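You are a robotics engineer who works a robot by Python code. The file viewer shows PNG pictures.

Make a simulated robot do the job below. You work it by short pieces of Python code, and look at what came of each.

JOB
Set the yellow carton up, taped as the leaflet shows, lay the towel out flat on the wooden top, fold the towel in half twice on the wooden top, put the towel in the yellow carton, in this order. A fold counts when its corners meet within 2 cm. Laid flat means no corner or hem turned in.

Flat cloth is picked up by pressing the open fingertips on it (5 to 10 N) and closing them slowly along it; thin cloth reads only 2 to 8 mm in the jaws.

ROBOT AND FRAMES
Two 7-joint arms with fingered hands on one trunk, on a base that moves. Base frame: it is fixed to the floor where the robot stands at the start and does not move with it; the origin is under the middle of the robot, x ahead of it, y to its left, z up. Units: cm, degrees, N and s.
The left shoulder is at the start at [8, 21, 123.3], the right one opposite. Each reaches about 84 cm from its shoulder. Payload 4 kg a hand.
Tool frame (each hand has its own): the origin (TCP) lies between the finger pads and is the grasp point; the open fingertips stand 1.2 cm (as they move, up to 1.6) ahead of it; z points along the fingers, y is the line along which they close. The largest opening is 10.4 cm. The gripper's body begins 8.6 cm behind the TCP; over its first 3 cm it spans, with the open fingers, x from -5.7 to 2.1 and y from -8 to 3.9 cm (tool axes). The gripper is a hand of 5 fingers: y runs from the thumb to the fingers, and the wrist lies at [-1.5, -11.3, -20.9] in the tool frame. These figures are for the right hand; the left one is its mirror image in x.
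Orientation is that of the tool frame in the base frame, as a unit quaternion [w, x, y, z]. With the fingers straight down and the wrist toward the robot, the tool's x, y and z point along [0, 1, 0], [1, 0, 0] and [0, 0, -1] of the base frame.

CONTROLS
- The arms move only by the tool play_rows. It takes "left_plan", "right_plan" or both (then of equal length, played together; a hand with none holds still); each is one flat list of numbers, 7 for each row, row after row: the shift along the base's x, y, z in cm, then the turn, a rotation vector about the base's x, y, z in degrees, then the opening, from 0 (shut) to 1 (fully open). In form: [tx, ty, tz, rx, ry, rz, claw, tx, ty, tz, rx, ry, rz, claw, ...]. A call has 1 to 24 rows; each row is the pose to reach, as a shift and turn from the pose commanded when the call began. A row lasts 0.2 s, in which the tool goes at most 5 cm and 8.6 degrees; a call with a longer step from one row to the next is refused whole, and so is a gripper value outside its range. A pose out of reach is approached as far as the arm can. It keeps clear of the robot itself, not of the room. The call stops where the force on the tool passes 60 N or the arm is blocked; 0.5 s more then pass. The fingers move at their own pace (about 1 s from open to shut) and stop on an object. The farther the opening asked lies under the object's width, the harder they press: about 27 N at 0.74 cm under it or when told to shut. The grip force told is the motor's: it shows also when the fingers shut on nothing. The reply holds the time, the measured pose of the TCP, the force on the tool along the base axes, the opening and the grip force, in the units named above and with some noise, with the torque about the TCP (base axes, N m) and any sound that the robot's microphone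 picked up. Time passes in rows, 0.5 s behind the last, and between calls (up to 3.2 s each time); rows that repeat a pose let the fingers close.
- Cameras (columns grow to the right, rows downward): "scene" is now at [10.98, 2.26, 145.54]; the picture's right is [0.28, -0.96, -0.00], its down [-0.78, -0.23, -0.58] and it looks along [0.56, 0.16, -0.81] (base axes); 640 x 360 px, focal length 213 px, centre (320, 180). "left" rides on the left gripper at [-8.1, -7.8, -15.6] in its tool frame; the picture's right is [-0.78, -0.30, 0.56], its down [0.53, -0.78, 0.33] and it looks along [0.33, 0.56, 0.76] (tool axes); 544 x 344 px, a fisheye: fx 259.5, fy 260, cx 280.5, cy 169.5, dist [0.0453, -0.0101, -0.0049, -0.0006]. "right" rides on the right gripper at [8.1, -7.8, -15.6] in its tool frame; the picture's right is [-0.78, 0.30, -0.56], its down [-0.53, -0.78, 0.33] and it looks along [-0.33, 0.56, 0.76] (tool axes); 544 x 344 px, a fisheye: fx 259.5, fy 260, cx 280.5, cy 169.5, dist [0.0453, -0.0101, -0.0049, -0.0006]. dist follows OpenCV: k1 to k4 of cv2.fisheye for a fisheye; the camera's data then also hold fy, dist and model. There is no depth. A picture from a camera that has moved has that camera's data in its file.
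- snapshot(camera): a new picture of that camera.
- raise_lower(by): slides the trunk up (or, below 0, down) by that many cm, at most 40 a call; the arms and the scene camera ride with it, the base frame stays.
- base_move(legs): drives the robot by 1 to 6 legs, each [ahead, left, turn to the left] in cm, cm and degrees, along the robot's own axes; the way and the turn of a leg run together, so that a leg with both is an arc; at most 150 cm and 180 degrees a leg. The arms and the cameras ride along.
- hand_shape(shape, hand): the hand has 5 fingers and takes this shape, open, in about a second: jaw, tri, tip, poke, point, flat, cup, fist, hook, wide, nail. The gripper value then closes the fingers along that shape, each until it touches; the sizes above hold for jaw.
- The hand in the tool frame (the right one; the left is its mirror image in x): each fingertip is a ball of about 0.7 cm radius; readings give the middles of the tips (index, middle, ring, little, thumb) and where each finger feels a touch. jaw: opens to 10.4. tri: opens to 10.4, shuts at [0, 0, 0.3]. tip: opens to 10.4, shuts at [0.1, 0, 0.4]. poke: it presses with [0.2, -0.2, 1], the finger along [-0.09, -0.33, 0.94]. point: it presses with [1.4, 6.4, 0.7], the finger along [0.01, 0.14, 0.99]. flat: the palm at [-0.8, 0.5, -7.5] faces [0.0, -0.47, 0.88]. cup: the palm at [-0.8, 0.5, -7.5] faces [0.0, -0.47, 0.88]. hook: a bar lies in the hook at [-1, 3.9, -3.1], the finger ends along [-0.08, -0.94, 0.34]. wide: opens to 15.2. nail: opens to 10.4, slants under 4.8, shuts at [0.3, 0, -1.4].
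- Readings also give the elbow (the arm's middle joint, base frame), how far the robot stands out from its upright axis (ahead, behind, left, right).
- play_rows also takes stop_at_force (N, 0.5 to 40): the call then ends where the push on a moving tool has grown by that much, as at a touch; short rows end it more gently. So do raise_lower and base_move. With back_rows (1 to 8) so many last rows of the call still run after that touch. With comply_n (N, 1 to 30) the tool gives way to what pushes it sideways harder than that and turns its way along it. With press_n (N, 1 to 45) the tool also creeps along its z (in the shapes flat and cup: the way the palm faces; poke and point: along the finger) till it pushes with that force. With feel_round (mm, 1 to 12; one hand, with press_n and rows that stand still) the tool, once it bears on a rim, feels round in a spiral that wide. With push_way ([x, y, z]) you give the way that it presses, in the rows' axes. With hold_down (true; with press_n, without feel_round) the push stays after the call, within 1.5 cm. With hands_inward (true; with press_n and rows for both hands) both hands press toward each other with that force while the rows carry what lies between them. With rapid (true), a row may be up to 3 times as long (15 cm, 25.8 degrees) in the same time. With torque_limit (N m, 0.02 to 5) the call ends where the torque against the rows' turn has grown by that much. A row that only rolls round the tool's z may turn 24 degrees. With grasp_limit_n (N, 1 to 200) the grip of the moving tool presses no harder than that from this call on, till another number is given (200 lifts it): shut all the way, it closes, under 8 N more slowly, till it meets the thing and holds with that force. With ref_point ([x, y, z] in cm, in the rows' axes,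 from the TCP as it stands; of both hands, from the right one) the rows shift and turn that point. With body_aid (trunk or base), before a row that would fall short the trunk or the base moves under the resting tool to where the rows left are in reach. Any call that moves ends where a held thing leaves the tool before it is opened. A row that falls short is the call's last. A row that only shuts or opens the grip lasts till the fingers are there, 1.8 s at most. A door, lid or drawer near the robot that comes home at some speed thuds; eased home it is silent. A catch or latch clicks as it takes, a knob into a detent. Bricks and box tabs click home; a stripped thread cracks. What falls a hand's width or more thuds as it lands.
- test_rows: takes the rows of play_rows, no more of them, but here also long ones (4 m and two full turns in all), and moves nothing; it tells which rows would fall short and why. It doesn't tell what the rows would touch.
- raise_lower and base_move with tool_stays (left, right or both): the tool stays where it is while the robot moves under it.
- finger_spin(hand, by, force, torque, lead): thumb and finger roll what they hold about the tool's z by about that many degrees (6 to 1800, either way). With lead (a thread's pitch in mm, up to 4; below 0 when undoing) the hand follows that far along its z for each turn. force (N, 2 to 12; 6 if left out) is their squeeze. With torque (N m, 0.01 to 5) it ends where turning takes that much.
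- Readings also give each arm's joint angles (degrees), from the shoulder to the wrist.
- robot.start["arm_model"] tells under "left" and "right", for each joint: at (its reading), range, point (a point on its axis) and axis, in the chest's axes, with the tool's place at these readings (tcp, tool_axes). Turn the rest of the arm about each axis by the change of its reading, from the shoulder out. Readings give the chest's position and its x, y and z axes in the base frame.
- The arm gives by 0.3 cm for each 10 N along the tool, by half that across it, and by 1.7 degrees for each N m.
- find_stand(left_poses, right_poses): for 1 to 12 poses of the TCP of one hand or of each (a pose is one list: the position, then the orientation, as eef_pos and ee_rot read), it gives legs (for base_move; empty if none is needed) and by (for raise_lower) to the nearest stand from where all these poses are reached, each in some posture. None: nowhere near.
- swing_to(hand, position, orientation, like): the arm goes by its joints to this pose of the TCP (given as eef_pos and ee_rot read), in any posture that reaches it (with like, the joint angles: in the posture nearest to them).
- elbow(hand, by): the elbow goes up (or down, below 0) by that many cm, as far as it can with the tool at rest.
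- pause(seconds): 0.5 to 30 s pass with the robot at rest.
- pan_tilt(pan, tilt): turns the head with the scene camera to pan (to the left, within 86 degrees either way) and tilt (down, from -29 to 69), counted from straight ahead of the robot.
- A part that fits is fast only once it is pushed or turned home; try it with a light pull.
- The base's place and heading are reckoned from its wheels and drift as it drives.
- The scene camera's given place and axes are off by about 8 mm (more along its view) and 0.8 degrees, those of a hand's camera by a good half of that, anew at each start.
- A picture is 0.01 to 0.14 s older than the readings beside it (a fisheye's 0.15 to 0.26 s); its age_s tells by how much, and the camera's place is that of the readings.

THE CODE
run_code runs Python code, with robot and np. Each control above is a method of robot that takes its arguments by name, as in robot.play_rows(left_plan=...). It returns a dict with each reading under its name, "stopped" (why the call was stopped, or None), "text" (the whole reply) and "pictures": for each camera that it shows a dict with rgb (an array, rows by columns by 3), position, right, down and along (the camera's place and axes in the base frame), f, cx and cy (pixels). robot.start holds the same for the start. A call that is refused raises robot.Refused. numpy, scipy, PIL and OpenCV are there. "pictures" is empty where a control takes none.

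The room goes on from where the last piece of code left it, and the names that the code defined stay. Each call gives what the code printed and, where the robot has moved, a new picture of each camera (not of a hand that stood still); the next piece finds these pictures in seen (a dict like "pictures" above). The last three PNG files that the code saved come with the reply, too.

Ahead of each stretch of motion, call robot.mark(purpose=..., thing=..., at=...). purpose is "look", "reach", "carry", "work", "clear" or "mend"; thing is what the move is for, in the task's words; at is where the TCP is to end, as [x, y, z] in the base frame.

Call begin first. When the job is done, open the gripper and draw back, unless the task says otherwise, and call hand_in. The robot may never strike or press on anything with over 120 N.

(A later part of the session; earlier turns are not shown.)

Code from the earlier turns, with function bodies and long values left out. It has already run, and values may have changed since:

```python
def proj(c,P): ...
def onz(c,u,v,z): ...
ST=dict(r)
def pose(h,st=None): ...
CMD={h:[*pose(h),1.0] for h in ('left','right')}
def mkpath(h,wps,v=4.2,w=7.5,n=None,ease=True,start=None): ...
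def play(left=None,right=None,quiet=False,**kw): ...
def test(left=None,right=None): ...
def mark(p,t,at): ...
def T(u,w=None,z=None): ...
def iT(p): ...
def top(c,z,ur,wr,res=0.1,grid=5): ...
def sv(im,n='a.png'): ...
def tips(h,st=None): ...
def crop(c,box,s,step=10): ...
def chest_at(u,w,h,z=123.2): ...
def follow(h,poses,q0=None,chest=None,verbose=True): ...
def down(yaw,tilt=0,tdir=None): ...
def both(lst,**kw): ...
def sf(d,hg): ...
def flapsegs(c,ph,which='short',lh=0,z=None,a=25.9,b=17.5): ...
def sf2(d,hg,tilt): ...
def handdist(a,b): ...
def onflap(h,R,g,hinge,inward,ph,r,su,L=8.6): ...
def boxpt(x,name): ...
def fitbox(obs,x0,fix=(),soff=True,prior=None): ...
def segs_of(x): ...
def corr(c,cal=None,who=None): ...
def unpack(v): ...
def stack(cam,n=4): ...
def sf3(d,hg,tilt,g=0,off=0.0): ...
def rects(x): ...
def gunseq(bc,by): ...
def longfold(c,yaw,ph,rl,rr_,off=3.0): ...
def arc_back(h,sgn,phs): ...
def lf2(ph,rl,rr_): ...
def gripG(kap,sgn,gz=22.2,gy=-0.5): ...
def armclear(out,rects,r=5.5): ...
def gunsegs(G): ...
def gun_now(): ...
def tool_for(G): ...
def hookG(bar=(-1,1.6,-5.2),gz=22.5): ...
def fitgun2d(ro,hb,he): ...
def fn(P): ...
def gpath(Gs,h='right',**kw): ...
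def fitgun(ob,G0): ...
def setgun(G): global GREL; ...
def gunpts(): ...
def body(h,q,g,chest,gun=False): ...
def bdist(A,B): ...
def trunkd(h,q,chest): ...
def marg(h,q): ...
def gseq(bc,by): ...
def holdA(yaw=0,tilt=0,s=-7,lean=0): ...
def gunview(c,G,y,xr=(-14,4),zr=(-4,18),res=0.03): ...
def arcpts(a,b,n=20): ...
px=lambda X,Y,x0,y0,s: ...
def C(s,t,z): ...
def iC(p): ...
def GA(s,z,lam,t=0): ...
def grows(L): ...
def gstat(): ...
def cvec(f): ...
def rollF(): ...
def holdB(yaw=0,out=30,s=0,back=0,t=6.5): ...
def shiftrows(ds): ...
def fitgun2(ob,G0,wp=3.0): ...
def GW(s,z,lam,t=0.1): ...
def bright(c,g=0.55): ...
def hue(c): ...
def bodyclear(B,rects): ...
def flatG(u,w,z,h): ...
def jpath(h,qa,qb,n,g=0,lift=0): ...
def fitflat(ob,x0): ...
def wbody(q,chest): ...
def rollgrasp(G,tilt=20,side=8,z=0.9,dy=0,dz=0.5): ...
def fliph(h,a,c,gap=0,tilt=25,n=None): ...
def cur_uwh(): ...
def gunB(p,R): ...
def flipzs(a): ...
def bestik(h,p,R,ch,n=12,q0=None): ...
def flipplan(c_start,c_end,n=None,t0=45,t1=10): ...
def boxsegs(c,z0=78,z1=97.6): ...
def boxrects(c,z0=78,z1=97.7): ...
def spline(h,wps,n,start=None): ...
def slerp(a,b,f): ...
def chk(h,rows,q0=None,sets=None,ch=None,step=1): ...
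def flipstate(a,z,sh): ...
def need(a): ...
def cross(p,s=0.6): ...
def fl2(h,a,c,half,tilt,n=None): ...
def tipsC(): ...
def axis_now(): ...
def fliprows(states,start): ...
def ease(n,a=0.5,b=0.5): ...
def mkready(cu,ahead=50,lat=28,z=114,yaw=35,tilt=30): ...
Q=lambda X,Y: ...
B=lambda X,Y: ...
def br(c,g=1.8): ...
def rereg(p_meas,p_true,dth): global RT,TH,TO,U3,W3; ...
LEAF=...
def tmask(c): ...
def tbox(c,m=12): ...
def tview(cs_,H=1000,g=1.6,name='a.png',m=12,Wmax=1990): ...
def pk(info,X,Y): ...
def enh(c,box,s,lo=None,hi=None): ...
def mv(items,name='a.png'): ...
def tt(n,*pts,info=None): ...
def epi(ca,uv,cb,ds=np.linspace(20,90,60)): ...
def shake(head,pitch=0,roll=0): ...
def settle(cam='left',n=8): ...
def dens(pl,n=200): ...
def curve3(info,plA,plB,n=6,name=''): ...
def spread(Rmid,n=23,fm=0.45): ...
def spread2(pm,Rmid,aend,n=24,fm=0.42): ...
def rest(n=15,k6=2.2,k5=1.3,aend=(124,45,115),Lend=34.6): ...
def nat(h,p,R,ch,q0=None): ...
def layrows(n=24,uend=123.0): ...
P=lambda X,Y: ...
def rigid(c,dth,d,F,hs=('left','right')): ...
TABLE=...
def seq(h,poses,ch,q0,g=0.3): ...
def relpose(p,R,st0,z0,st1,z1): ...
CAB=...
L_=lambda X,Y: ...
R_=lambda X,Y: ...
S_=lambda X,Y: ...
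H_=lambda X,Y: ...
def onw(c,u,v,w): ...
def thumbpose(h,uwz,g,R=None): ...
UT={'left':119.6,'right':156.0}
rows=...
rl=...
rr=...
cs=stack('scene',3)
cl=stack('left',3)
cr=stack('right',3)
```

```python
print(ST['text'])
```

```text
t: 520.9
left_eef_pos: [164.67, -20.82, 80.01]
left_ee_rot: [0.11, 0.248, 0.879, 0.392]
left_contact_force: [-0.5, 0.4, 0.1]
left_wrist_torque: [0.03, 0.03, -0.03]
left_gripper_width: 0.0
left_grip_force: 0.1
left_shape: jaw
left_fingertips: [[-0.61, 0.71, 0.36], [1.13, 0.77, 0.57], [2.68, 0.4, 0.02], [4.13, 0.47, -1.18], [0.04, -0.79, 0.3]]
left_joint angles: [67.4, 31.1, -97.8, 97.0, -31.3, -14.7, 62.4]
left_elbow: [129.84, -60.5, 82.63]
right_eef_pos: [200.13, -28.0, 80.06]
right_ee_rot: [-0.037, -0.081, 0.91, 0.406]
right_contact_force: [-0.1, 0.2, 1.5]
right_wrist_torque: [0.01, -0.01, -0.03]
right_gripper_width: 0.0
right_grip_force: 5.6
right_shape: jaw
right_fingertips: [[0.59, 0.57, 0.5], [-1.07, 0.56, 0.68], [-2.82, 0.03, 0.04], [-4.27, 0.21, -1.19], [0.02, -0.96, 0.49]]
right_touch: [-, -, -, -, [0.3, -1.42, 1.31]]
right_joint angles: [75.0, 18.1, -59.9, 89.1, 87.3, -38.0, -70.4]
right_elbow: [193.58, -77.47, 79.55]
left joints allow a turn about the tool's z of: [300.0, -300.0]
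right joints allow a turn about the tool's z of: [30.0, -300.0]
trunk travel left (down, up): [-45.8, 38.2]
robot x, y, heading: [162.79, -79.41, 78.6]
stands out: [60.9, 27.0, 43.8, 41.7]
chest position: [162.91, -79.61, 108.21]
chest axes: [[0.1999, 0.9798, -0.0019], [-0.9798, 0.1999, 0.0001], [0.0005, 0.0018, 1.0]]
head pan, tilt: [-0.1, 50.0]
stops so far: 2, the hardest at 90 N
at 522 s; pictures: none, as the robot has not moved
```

```python
cu=cur_uwh(); z0=ST['chest position'][2]
def fR(h,tilt,yw=8):
    y=90-yw if h=='left' else 90+yw
    return down(y,abs(tilt),y+180 if tilt>0 else y)
U0={h:iT(CMD[h][0])[0] for h in('left','right')}; print(U0)
for D in (11,14):
  for tf in (0,-15):
    print('== D',D,'tilt',tf)
    for h in('left','right'):
        a=spline(h,[(T(U0[h],1.5,83),fR(h,42,17),0),(T(U0[h],4.5,87.5),fR(h,22,12),0)],6)
        o=follow(h,[x[:2] for x in a],verbose=False)
        ch=chest_at(cu[0],cu[1]+D,cu[2],z0)
        st=(T(U0[h],4.5+D,87.5),a[-1][1],0)
        b=spline(h,[(T(U0[h],21.5 if tf==0 else 22.2,80.7),fR(h,tf),0)],5,start=st)
        chk(h,b,o[-1][0],{'leaf':LEAF,'cab':CAB,'tab':TABLE},ch)
```

```text
{'left': np.float64(119.71369945117263), 'right': np.float64(155.87546767373738)}
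== D 11 tilt 0
left max step 2.5 5.8
left max step 2.4 6.0
left ep 0.0 marg [53, 51, 50, 49, 49] q [ 20.  75. -79.  60.  51. -60.  35.]
    leaf [8.1, 8.4, 8.0, 6.8, 6.1]
    cab [50.2, 50.8, 51.6, 52.4, 52.8]
    tab [7.1, 5.4, 3.6, 2.2, 1.5]
right max step 2.2 6.1
right max step 2.4 6.0
right ep 0.0 marg [53, 51, 49, 48, 48] q [ 33.  62. -51.  60.  43. -67.   3.]
    leaf [43.8, 42.8, 41.9, 41.4, 41.1]
    cab [1.4, 1.4, 1.9, 2.6, 3.1]
    tab [7.1, 5.4, 3.6, 2.2, 1.5]
== D 11 tilt -15
left max step 2.5 5.8
left max step 2.5 9.9
left ep 0.0 marg [52, 48, 46, 43, 32] q [  7.  81. -76.  34.  66. -69.  18.]
    leaf [8.1, 8.4, 7.0, 5.5, 5.2]
    cab [50.3, 51.3, 52.6, 54.1, 54.9]
    tab [7.2, 5.5, 3.7, 2.1, 1.4]
right max step 2.2 6.1
right max step 2.5 9.9
right ep 0.0 marg [51, 45, 42, 40, 33] q [ 22.  74. -51.  35.  50. -75.  -3.]
    leaf [43.7, 42.4, 41.3, 40.8, 40.5]
    cab [1.1, 1.2, 2.5, 4.8, 6.7]
    tab [7.2, 5.5, 3.7, 2.1, 1.4]
== D 14 tilt 0
left max step 2.5 5.8
left max step 2.0 6.0
left ep 0.0 marg [53, 52, 51, 51, 51] q [ 24.  73. -80.  69.  49. -63.  40.]
    leaf [8.1, 8.0, 7.3, 6.1, 5.5]
    cab [51.1, 51.5, 52.0, 52.5, 52.8]
    tab [7.1, 5.4, 3.6, 2.2, 1.5]
right max step 2.2 6.1
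right max step 2.0 6.0
right ep 0.0 marg [52, 49, 47, 45, 45] q [ 38.  58. -53.  69.  41. -70.   6.]
    leaf [43.3, 42.5, 41.8, 41.3, 41.1]
    cab [1.4, 1.3, 1.5, 1.9, 2.1]
    tab [7.1, 5.4, 3.6, 2.2, 1.5]
== D 14 tilt -15
left max step 2.5 5.8
left max step 2.1 9.9
left ep 0.0 marg [52, 48, 46, 45, 43] q [ 13.  79. -78.  47.  65. -72.  26.]
    leaf [8.2, 7.9, 5.9, 4.7, 4.4]
    cab [51.2, 52.0, 53.1, 54.2, 54.9]
    tab [7.2, 5.5, 3.7, 2.1, 1.4]
right max step 2.2 6.1
right max step 2.1 9.9
right ep 0.0 marg [50, 44, 39, 37, 36] q [ 28.  70. -53.  49.  49. -79.   2.]
    leaf [43.2, 42.2, 41.3, 40.8, 40.5]
    cab [1.1, 1.0, 1.8, 3.3, 4.5]
    tab [7.2, 5.5, 3.7, 2.1, 1.4]
at 522 s; pictures: none, as the robot has not moved
```

```python
print(iT(ST['right_elbow']),iT(ST['left_elbow']), CAB)
A={}
for h,sg in(('left',-1),('right',1)):
    A[h]=spline(h,[(T(U0[h]+0.1*sg,0.9,81.5),fR(h,47,20),0),(T(U0[h]+0.25*sg,2.2,84.5),fR(h,40,17),0),(T(U0[h]+0.3*sg,5.0,87.8),fR(h,25,12),0)],9)
    o=chk(h,A[h],None,{'leaf':LEAF,'cab':CAB,'tab':TABLE})
    print([iT(x[3][3]).round(0).tolist() for x in o])
t=test(A['left'],A['right'])
```

```text
[159.27 -49.    79.55] [ 93.42 -45.2   82.63] [(array([175.5, -14. ,  97.5]), array([50.,  0.,  0.]), array([  0., -70.,   0.])), (array([175.5, -14. ,   0. ]), array([ 0. ,  0. , 97.5]), array([  0., -70.,   0.]))]
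left max step 1.7 3.9
left ep 0.0 marg [42, 46, 45, 45, 45, 47, 48, 50, 51] q [ 40.  69. -84.  96.  23. -54.  54.]
    leaf [10.2, 10.2, 10.2, 10.1, 10.1, 10.0, 9.9, 9.9, 9.8]
    cab [51.2, 51.0, 50.5, 49.9, 49.4, 49.1, 48.7, 48.5, 48.4]
    tab [1.4, 3.1, 4.4, 5.4, 6.3, 7.0, 7.7, 8.1, 8.4]
[[92.0, -44.0, 84.0], [90.0, -42.0, 86.0], [89.0, -39.0, 88.0], [88.0, -36.0, 91.0], [88.0, -34.0, 93.0], [88.0, -33.0, 94.0], [89.0, -31.0, 96.0], [89.0, -30.0, 97.0], [89.0, -30.0, 97.0]]
right max step 1.7 3.7
right ep 0.0 marg [33, 35, 39, 43, 47, 50, 52, 53, 54] q [ 51.  44. -49.  93.  40. -58.  -2.]
    leaf [49.4, 49.6, 49.6, 49.7, 49.7, 49.3, 48.7, 48.3, 48.1]
    cab [4.5, 5.2, 5.7, 5.5, 4.4, 3.5, 2.7, 2.2, 1.9]
    tab [1.5, 3.1, 4.4, 5.4, 6.3, 7.0, 7.7, 8.1, 8.4]
[[159.0, -49.0, 79.0], [160.0, -48.0, 80.0], [162.0, -47.0, 80.0], [163.0, -45.0, 81.0], [165.0, -43.0, 82.0], [166.0, -42.0, 83.0], [166.0, -40.0, 84.0], [167.0, -39.0, 85.0], [167.0, -38.0, 86.0]]
every row is in reach
left fingertips at the last pose, as now bent (base frame): [[166.3, -16.0, 87.4], [164.6, -15.6, 87.3], [162.9, -15.4, 87.6], [161.4, -15.1, 88.8], [165.2, -16.8, 87.0]]
right fingertips at the last pose, as now bent (base frame): [[200.7, -23.4, 87.6], [202.4, -23.6, 87.5], [204.1, -23.9, 87.7], [205.6, -24.2, 88.9], [201.4, -24.5, 87.0]]
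at 526 s; pictures: scene
```

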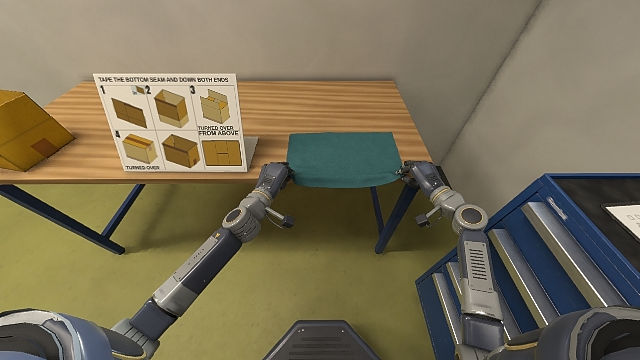

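```python
A={}
for h,sg in(('left',-1),('right',1)):
    A[h]=spline(h,[(T(U0[h]+0.1*sg,1.0,81.5),fR(h,47,19),0),(T(U0[h]+0.2*sg,3.0,84.8),fR(h,42,15),0),(T(U0[h]+0.3*sg,7.0,88.0),fR(h,31,10),0)],10)
    o=chk(h,A[h],None,{'leaf':LEAF,'cab':CAB,'tab':TABLE})
mark('work','towel',A['right'][-1][0])
r=play(A['left'],A['right'])
print(iT(ST['right_elbow']),iT(ST['left_elbow']),ST['stands out'])
```

```text
left max step 1.4 2.6
left ep 0.0 marg [42, 45, 47, 46, 46, 47, 49, 50, 52, 53] q [ 39.  62. -80.  94.  12. -51.  55.]
    leaf [10.2, 10.2, 10.1, 10.1, 10.0, 9.9, 9.7, 9.6, 9.5, 9.5]
    cab [51.0, 50.7, 50.3, 49.7, 49.3, 48.9, 48.6, 48.4, 48.2, 48.1]
    tab [1.1, 2.5, 3.7, 4.9, 5.8, 6.6, 7.3, 7.9, 8.3, 8.5]
right max step 1.5 2.5
right ep 0.0 marg [33, 35, 38, 42, 46, 50, 52, 53, 55, 55] q [ 48.  40. -46.  92.  36. -50.  -4.]
    leaf [49.4, 49.5, 49.6, 49.6, 49.3, 48.8, 48.3, 47.7, 47.3, 47.1]
    cab [4.5, 5.3, 6.0, 6.5, 6.5, 5.6, 4.9, 4.3, 3.9, 3.7]
    tab [1.1, 2.3, 3.5, 4.8, 5.8, 6.6, 7.3, 7.9, 8.3, 8.5]
  > left joints allow a turn about the tool's z of: [40.0, -160.0]
  > right joints allow a turn about the tool's z of: [200.0, -170.0]
  > stops so far: 2, the hardest at 90 N
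left p [165.87 -14.43  87.89] err [ 0.07  0.16 -0.11] rerr 0.3 F [-0.1, -0.2, -0.3] w 0.0 gf 9.6 q [39.3, 65.1, -84.1, 94.4, 11.3, -50.5, 59.5]
right p [201.65 -22.03  87.96] err [-0.16 -0.04 -0.04] rerr 0.5 F [-0.1, 0.9, 0.4] w 0.0 gf 9.6 q [50.5, 41.1, -49.6, 92.4, 36.5, -48.9, -2.4]
[166.   -38.75  85.03] [ 89.83 -29.78  95.67] [67.4, 27.0, 47.1, 43.0]
at 529 s; pictures: scene, right, left
```

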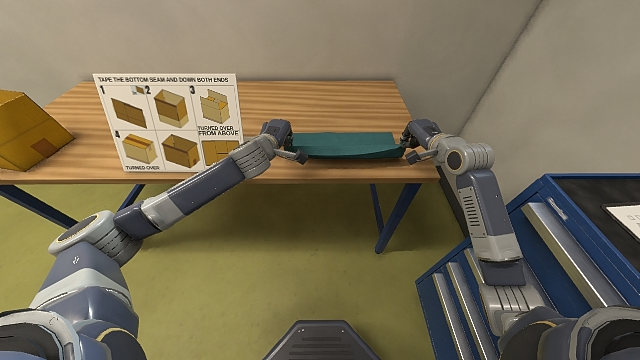

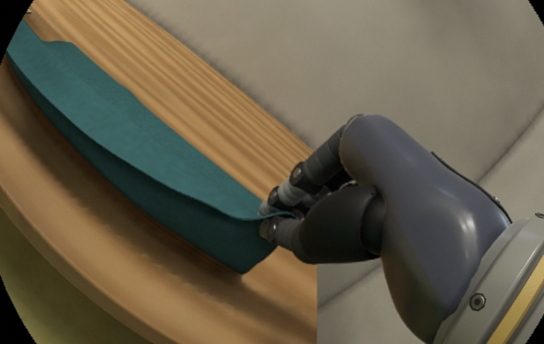

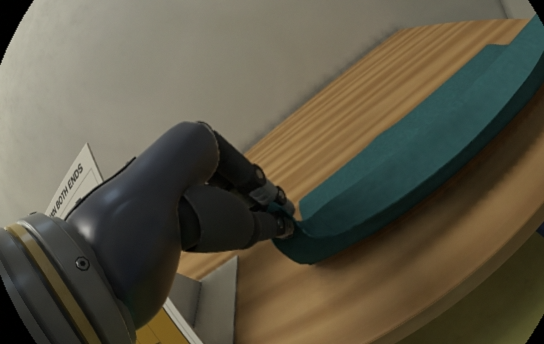

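```python
cs=stack('scene',3); cl=stack('left',3); cr=stack('right',3)
i1=mv([(cl,(220,160,350,280),7),(cr,(210,160,340,280),7)],'a.png')
sv(crop(br(cs,1.3),(240,105,460,195),8),'b.png')
sv(top(br(cs,1.3),78.3,(108,172),(-3,32),0.04,5),'c.png')
```

```text
at 529 s; pictures: a.png, b.png, c.png
```

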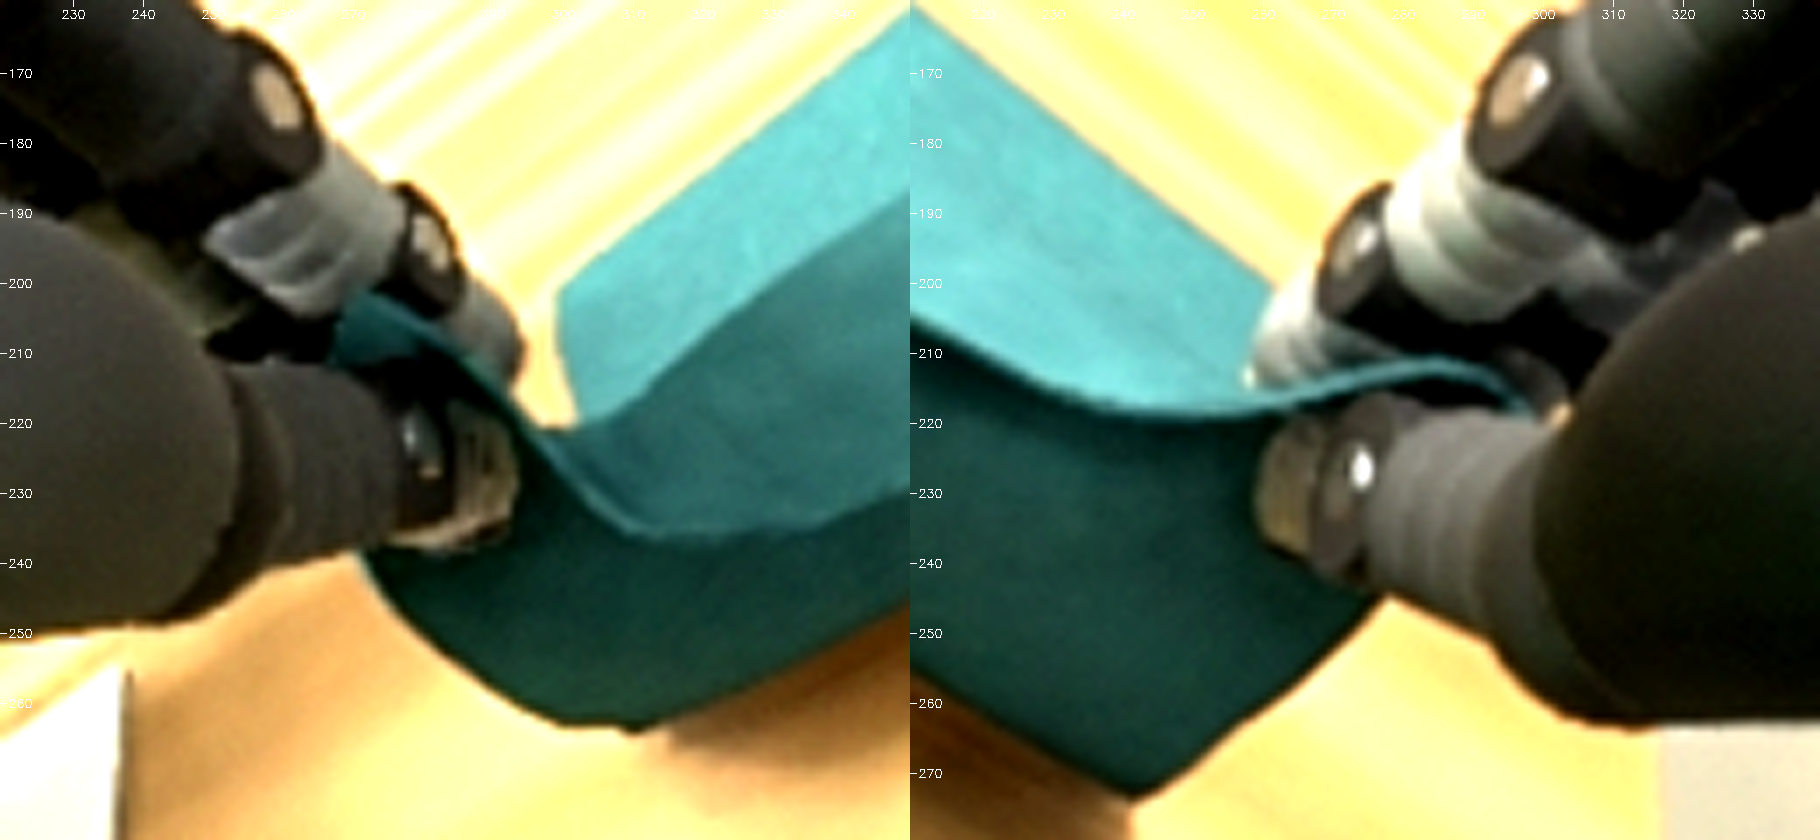

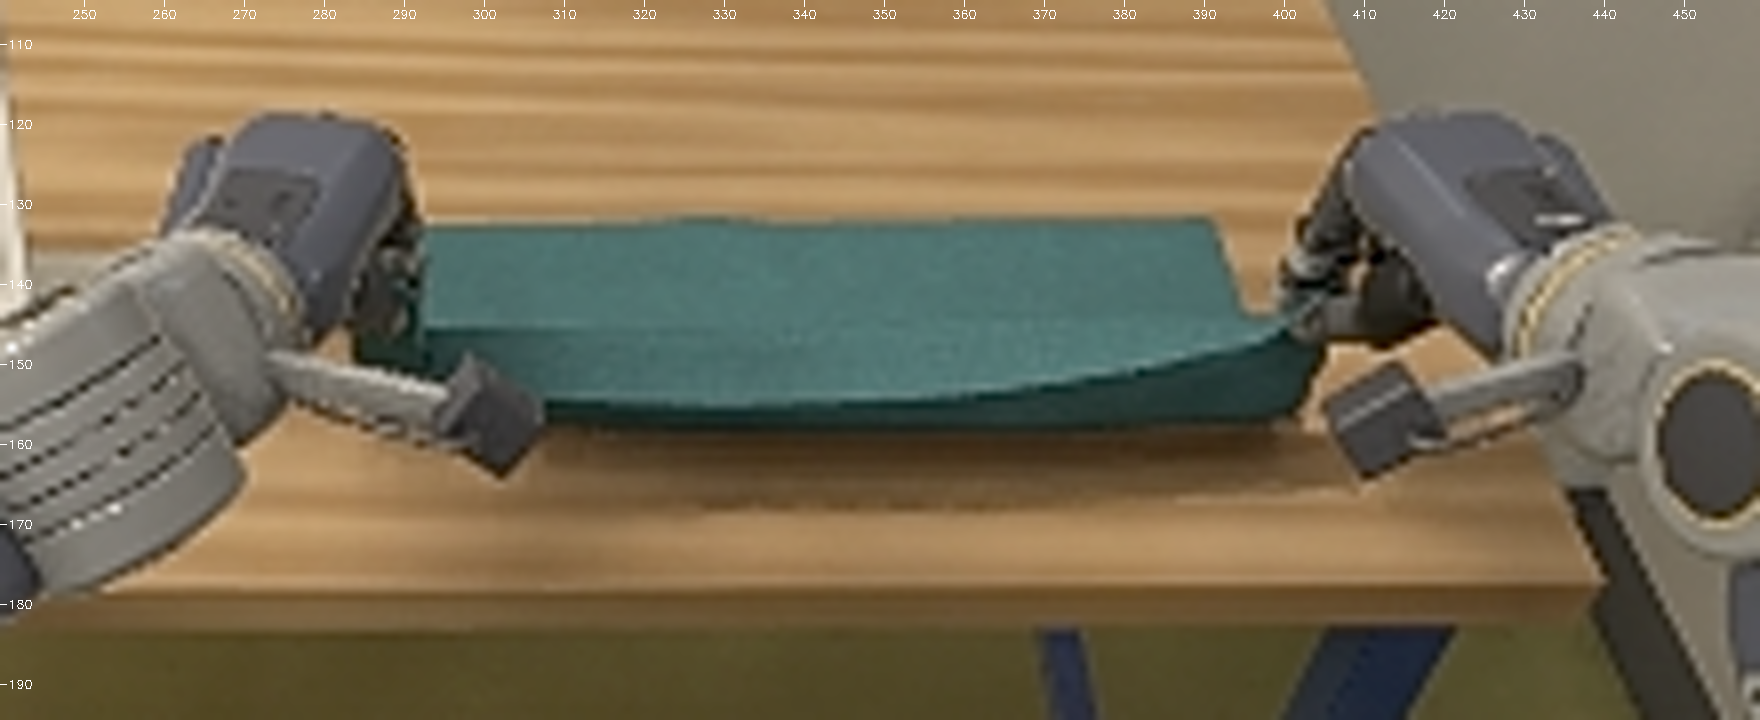

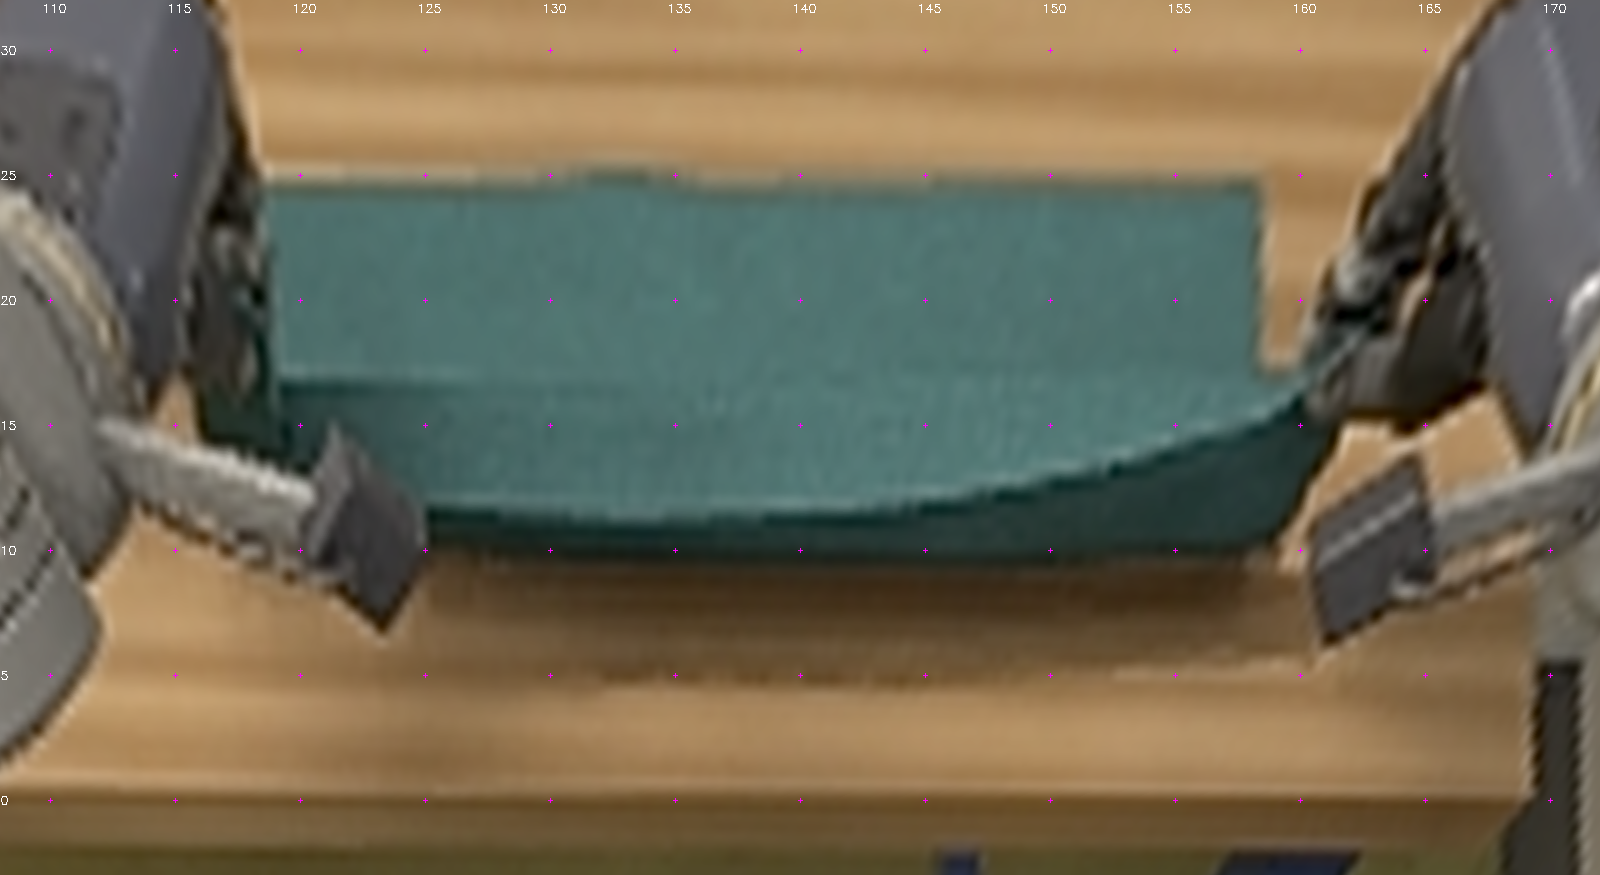

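```python
i1=mv([(cl,(260,0,544,280),3.4),(cr,(0,0,300,280),3.4)],'a.png')
```

```text
at 529 s; pictures: a.png
```

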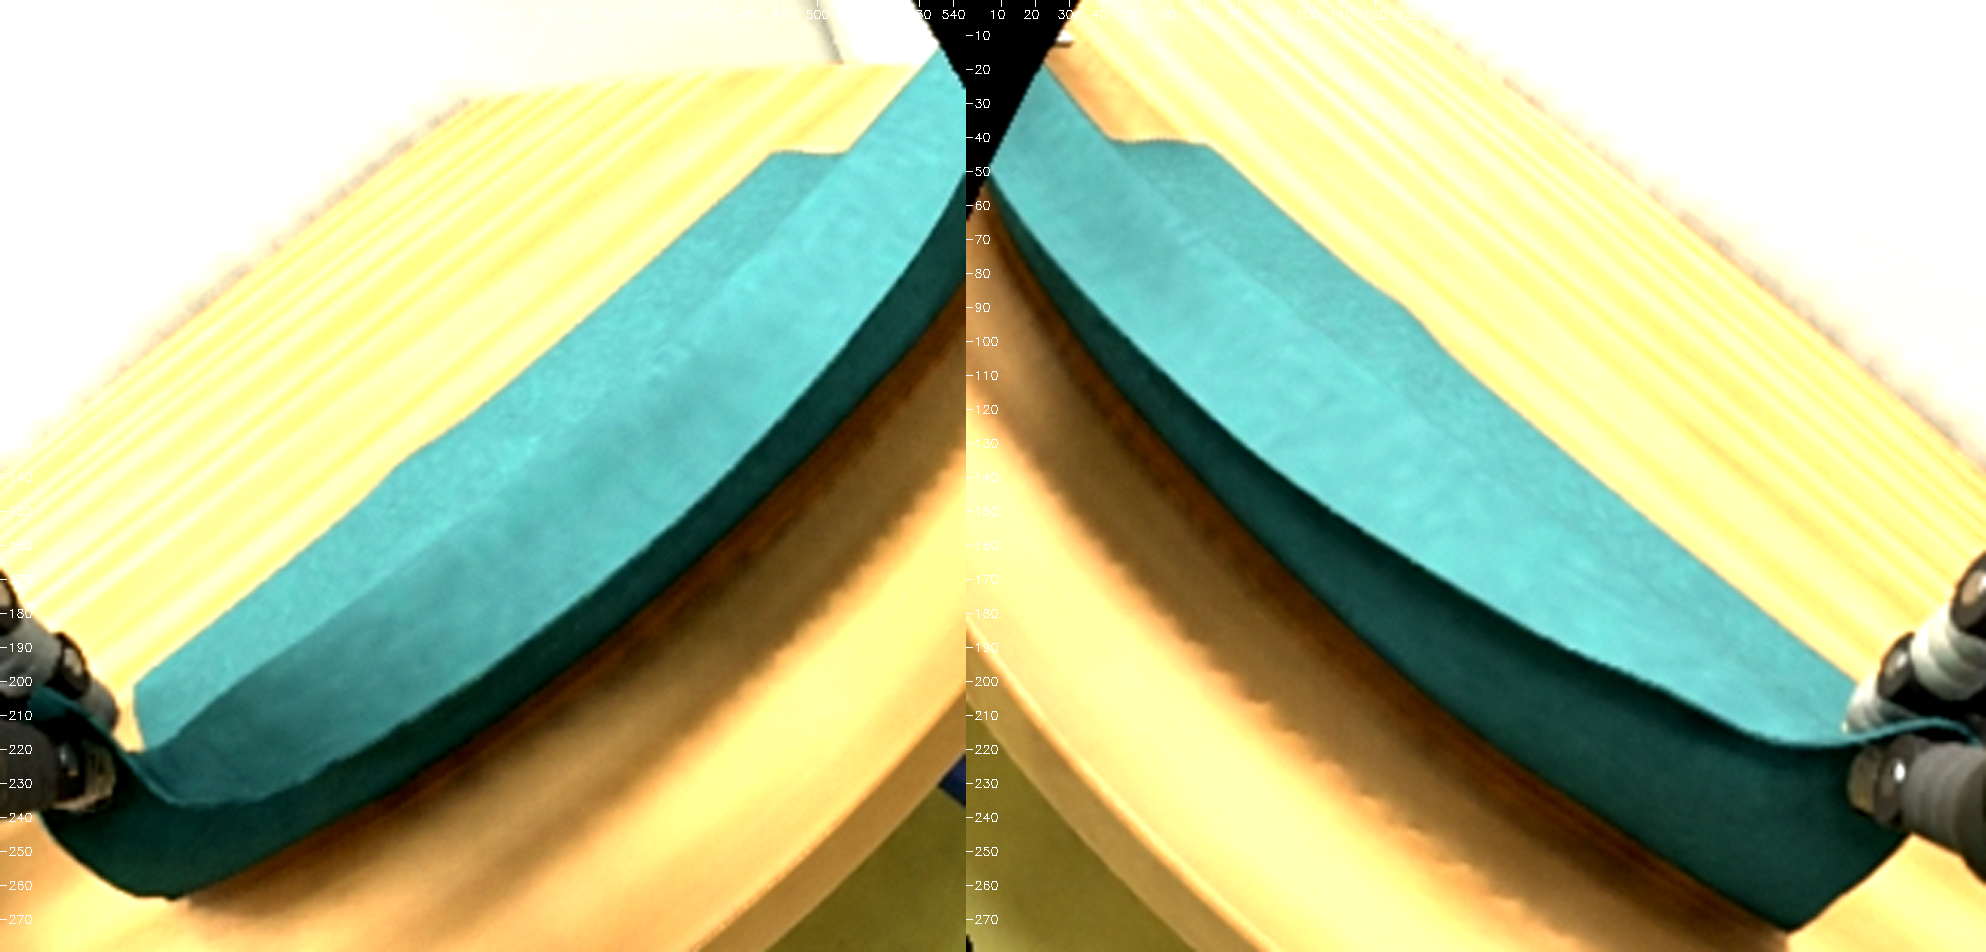

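```python
inf=[(cl,(260,0,544,280),3.4,0),(cr,(0,0,300,280),3.4,966),(cs,(240,105,460,195),8,3000)]
S=[(3545,402),(3700,405),(3850,403),(4000,390),(4100,372),(4200,348),(4280,322)]
Rr=[(1000,205),(1050,285),(1150,385),(1300,505),(1500,620),(1650,695),(1760,742),(1850,735)]
Ll=[(112,735),(145,780),(175,803),(260,801),(400,728),(550,622),(700,492),(830,358),(950,205)]
o=curve3(inf,S,Rr,12,'s-r'); o2=curve3(inf,S,Ll,12,'s-l')
```

```text
s-r
[[122.6  40.8  51.    0. ]
 [127.6  31.4  59.7   0. ]
 [131.5  21.1  69.2   0. ]
 [134.6  15.   74.8   0. ]
 [137.3  10.8  78.8   0. ]
 [140.    8.7  81.    0. ]
 [142.5   7.2  82.7   0. ]
 [144.8   5.7  84.4   0. ]
 [147.5   5.9  84.8   0. ]
 [150.2   6.3  85.3   0. ]
 [153.    7.3  85.3   0. ]
 [154.3   5.1  88.2   0. ]]
s-l
[[127.4 -18.3 106.    0.2]
 [128.5  -1.7  90.9   0.2]
 [131.    1.4  87.9   0.2]
 [134.    7.   82.7   0.2]
 [137.6  12.7  77.3   0.2]
 [142.   19.7  70.9   0.2]
 [183.1 176.1 -74.1   0. ]
 [147.   13.1  77.6   0. ]
 [115.3 -88.1 170.2   0. ]
 [121.1 -68.1 151.8   0. ]
 [123.3 -60.6 144.9   0. ]
 [124.5 -56.8 141.3   0. ]]
at 529 s; pictures: none, as the robot has not moved
```

```python
A={}
UF={'left':118.75,'right':156.75}
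for h,sg in(('left',-1),('right',1)):
    A[h]=mkpath(h,[(T(UF[h],9.0,88.6),fR(h,18,6),0)],n=6)
    o=chk(h,A[h],None,{'leaf':LEAF,'cab':CAB})
mark('work','towel',A['right'][-1][0])
r=play(A['left'],A['right'],stop_at_force=3)
print(iT(ST['right_elbow']),iT(ST['left_elbow']),ST['stands out'])
cs=stack('scene',3); cl=stack('left',3); cr=stack('right',3)
i1=mv([(cl,(220,0,544,290),3.0),(cr,(0,0,324,290),3.0)],'a.png')
sv(crop(br(cs,1.3),(240,105,460,195),8),'b.png')
```

```text
left ep 0.0 marg [54, 56, 54, 53, 51, 51] q [ 31.  73. -77.  83.  32. -60.  50.]
    leaf [9.4, 9.2, 9.1, 8.9, 8.8, 8.7]
    cab [48.1, 48.1, 48.1, 48.1, 48.2, 48.3]
right ep 0.0 marg [56, 58, 58, 56, 53, 52] q [ 42.  54. -47.  82.  35. -63.   8.]
    leaf [46.9, 46.6, 46.2, 45.9, 45.6, 45.4]
    cab [2.6, 2.3, 2.0, 1.8, 1.6, 1.5]
  > left joints allow a turn about the tool's z of: [120.0, -120.0]
  > right joints allow a turn about the tool's z of: [150.0, -100.0]
  > stops so far: 2, the hardest at 90 N
left p [165.7  -12.51  88.5 ] err [ 0.15 -0.01 -0.1 ] rerr 0.3 F [1.6, -0.5, -1.3] w 0.0 gf 10.4 q [32.0, 75.1, -80.0, 84.1, 32.9, -59.1, 52.4]
right p [202.67 -20.15  88.51] err [-0.1  -0.01 -0.09] rerr 0.3 F [-1.2, 1.5, 0.7] w 0.0 gf 10.0 q [42.5, 54.5, -48.2, 83.1, 35.6, -63.1, 8.2]
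[167.74 -32.96  89.84] [ 91.65 -25.91 100.05] [69.9, 27.0, 45.3, 45.1]
at 531 s; pictures: scene, right, left, a.png, b.png
```

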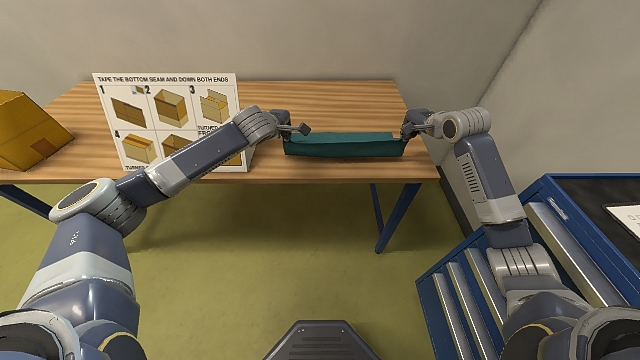

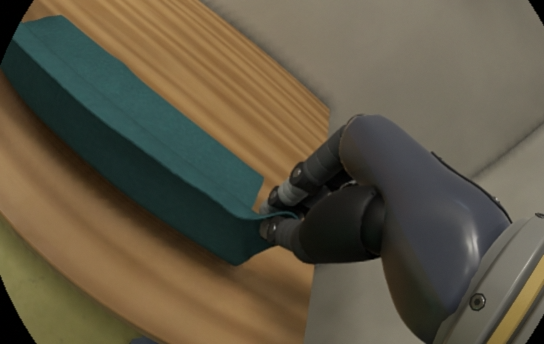

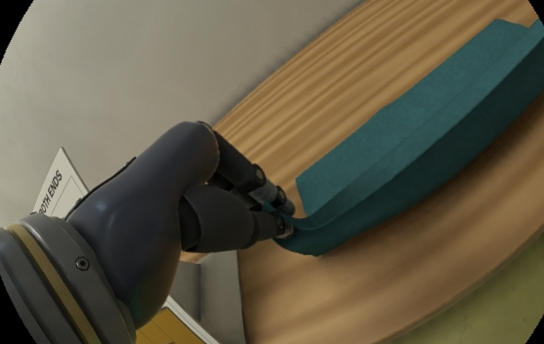

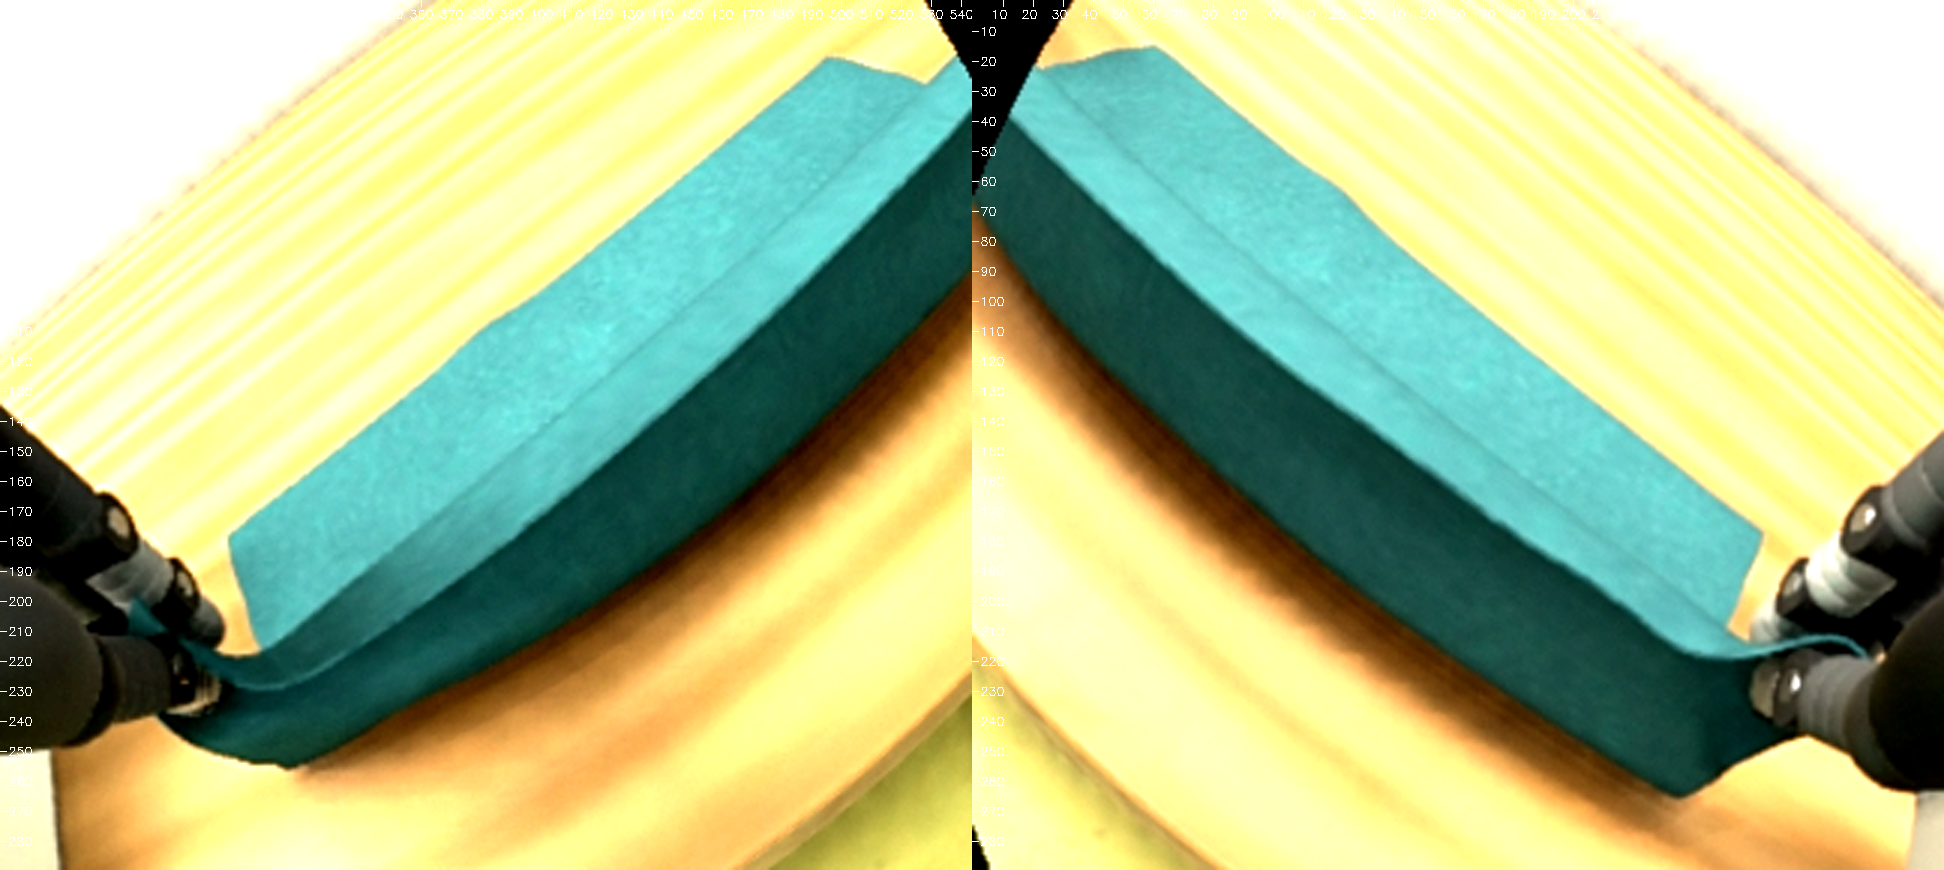

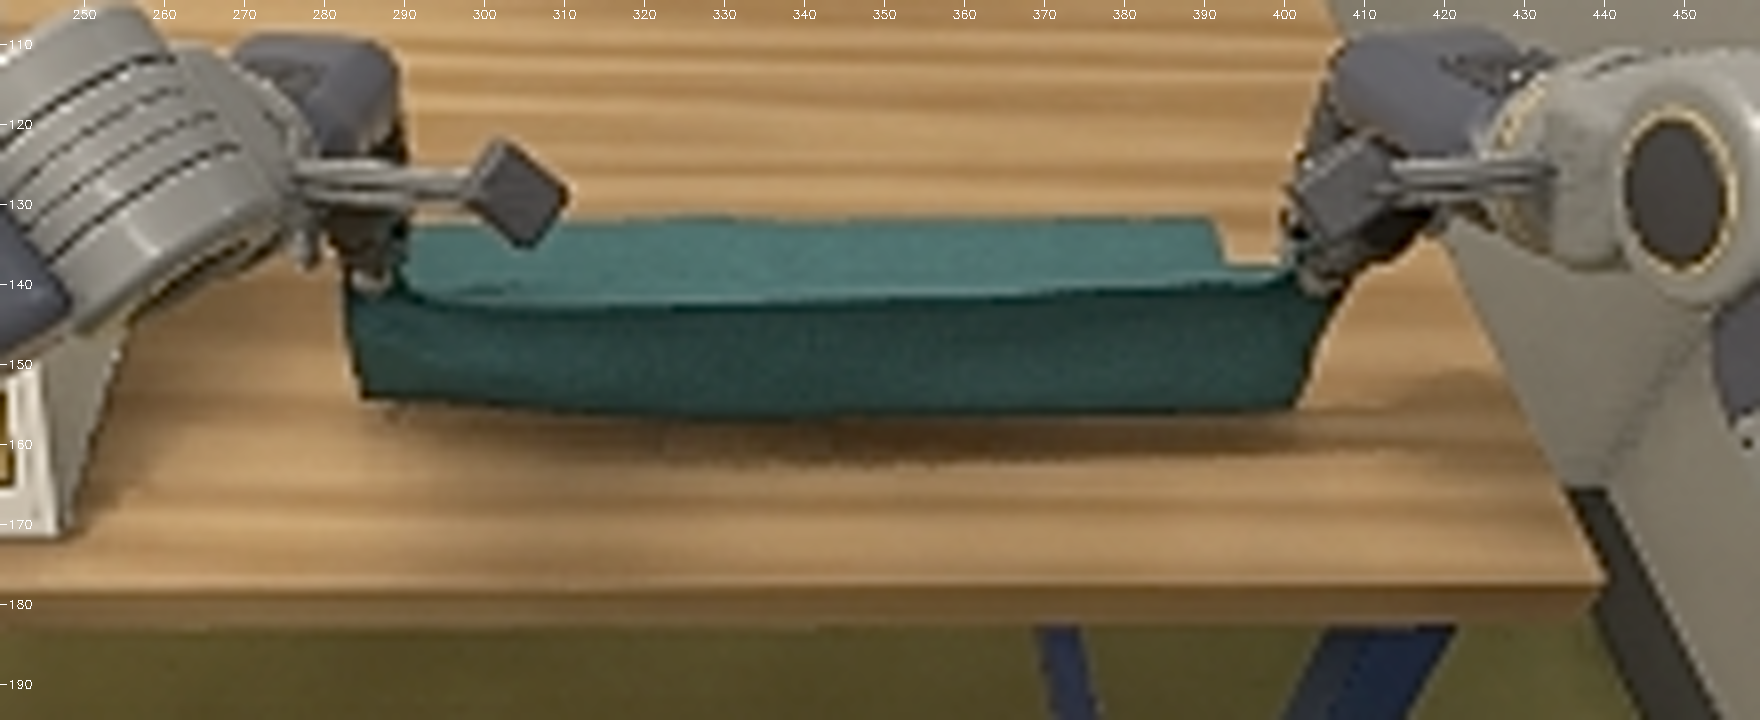

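```python
sv(crop(br(cs,1.3),(400,150,640,360),5),'b.png')
for p in [(546,175),(640,256),(640,175)]: print(p,iT(onz(cs,*p,97)))
for z in (85,88,91): print(z,[iT(onz(cs,*p,z)).round(1).tolist() for p in [(523,205),(600,298)]])
```

```text
(546, 175) [178.34 -15.55  97.  ]
(640, 256) [181.46 -33.14  97.  ]
(640, 175) [198.27 -15.78  97.  ]
85 [[182.1, -15.3, 85.0], [183.7, -36.9, 85.0]]
88 [[178.8, -17.3, 88.0], [180.3, -37.4, 88.0]]
91 [[175.4, -19.3, 91.0], [176.8, -38.0, 91.0]]
at 531 s; pictures: b.png
```

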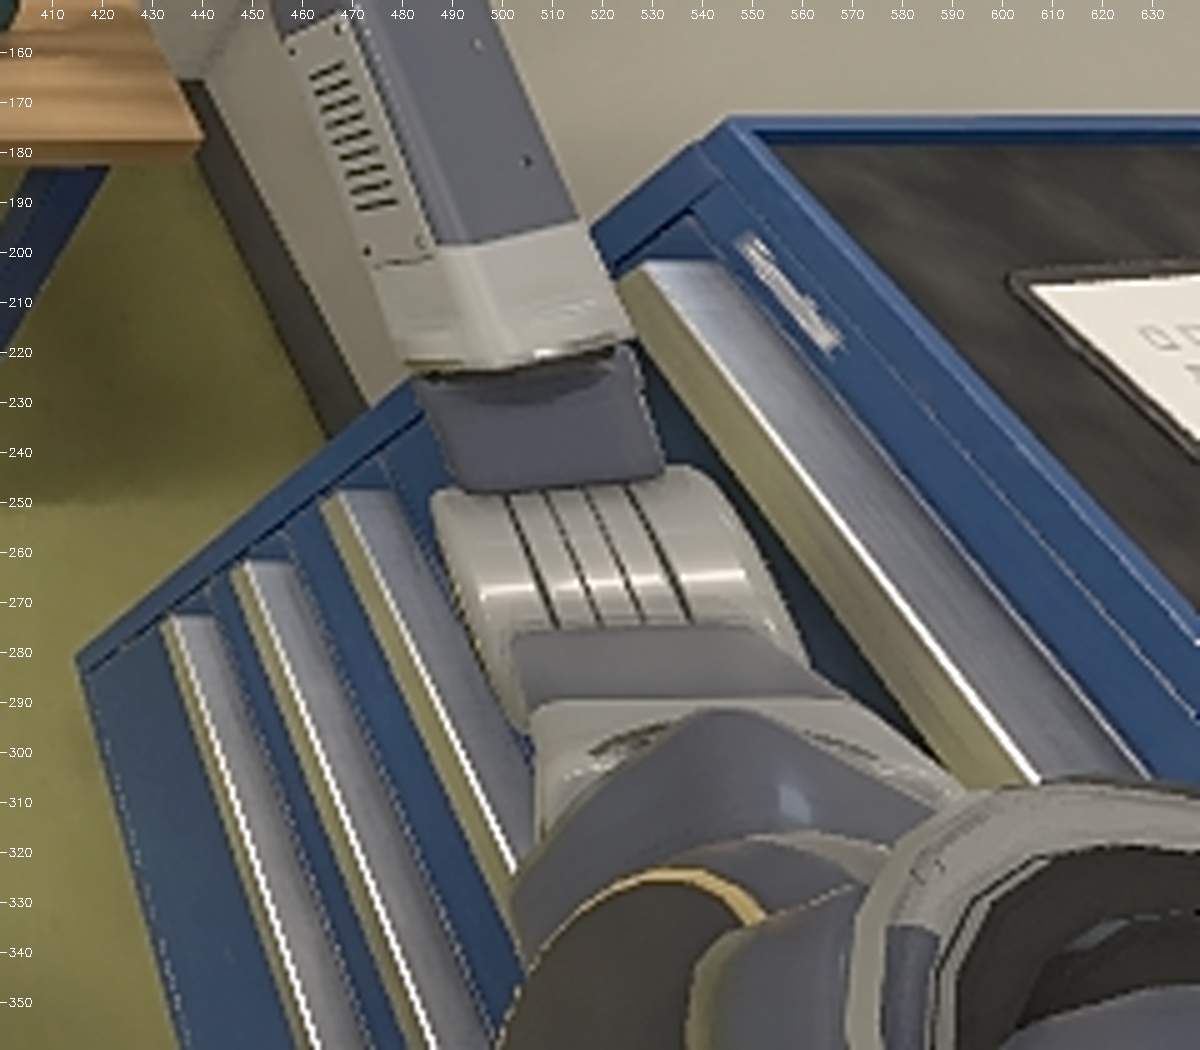

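```python
A={}
UF={'left':118.9,'right':156.7}
for h,sg in(('left',-1),('right',1)):
    A[h]=mkpath(h,[(T(UF[h],13.0+0.3*sg,85.6),fR(h,6,4),0)],n=6)
    o=chk(h,A[h],None,{'leaf':LEAF,'cab':CAB}); print([iT(x[3][3]).round(0).tolist() for x in o])
t=test(A['left'],A['right'])
```

```text
left ep 0.0 marg [49, 48, 48, 47, 47, 47] q [ 20.  77. -75.  61.  46. -61.  39.]
    leaf [8.7, 8.4, 8.4, 8.4, 8.4, 8.3]
    cab [48.3, 48.5, 48.6, 48.8, 49.1, 49.2]
[[92.0, -26.0, 100.0], [93.0, -25.0, 101.0], [94.0, -24.0, 101.0], [95.0, -24.0, 101.0], [96.0, -23.0, 101.0], [97.0, -23.0, 101.0]]
right ep 0.0 marg [52, 51, 51, 50, 50, 50] q [ 31.  66. -48.  59.  40. -65.   7.]
    leaf [45.1, 44.5, 43.9, 43.4, 42.9, 42.7]
    cab [1.3, 1.6, 1.9, 2.3, 2.9, 3.1]
[[168.0, -32.0, 90.0], [167.0, -31.0, 91.0], [167.0, -30.0, 92.0], [167.0, -29.0, 93.0], [166.0, -28.0, 94.0], [166.0, -27.0, 95.0]]
every row is in reach
left fingertips at the last pose, as now bent (base frame): [[167.2, -8.4, 85.0], [165.5, -8.2, 84.9], [163.8, -8.1, 85.4], [162.4, -7.6, 86.7], [166.2, -9.3, 85.0]]
right fingertips at the last pose, as now bent (base frame): [[203.0, -15.4, 85.1], [204.6, -15.8, 85.2], [206.3, -16.3, 85.4], [207.8, -16.4, 86.8], [203.4, -16.6, 85.1]]
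at 531 s; pictures: scene
```

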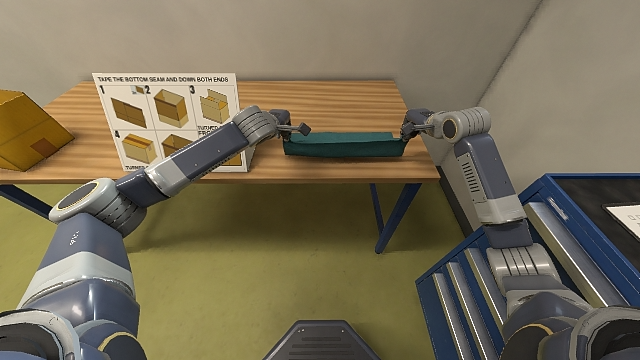

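```python
mark('work','towel',A['right'][-1][0])
r=play(A['left'],A['right'])
print(iT(ST['right_elbow']),iT(ST['left_elbow']),ST['stands out'])
cs=stack('scene',3); cl=stack('left',3); cr=stack('right',3)
i1=mv([(cl,(220,0,544,290),3.0),(cr,(0,0,324,290),3.0)],'a.png')
sv(crop(br(cs,1.3),(240,105,460,195),8),'b.png')
```

```text
> left joints allow a turn about the tool's z of: [70.0, -80.0]
  > right joints allow a turn about the tool's z of: [90.0, -60.0]
  > stops so far: 2, the hardest at 90 N
left p [166.41  -8.54  85.41] err [-0.03  0.37 -0.19] rerr 0.3 F [1.2, -0.7, 1.2] w 0.0 gf 10.2 q [20.9, 79.3, -78.2, 61.7, 48.1, -60.6, 41.0]
right p [203.41 -15.99  85.54] err [-0.18 -0.07 -0.06] rerr 0.4 F [0.3, -0.6, 0.0] w 0.0 gf 10.1 q [31.4, 65.1, -46.8, 60.5, 39.7, -66.5, 7.0]
[165.55 -27.33  94.  ] [ 96.39 -22.77 102.23] [74.8, 27.0, 40.6, 43.4]
at 533 s; pictures: scene, right, left, a.png, b.png
```

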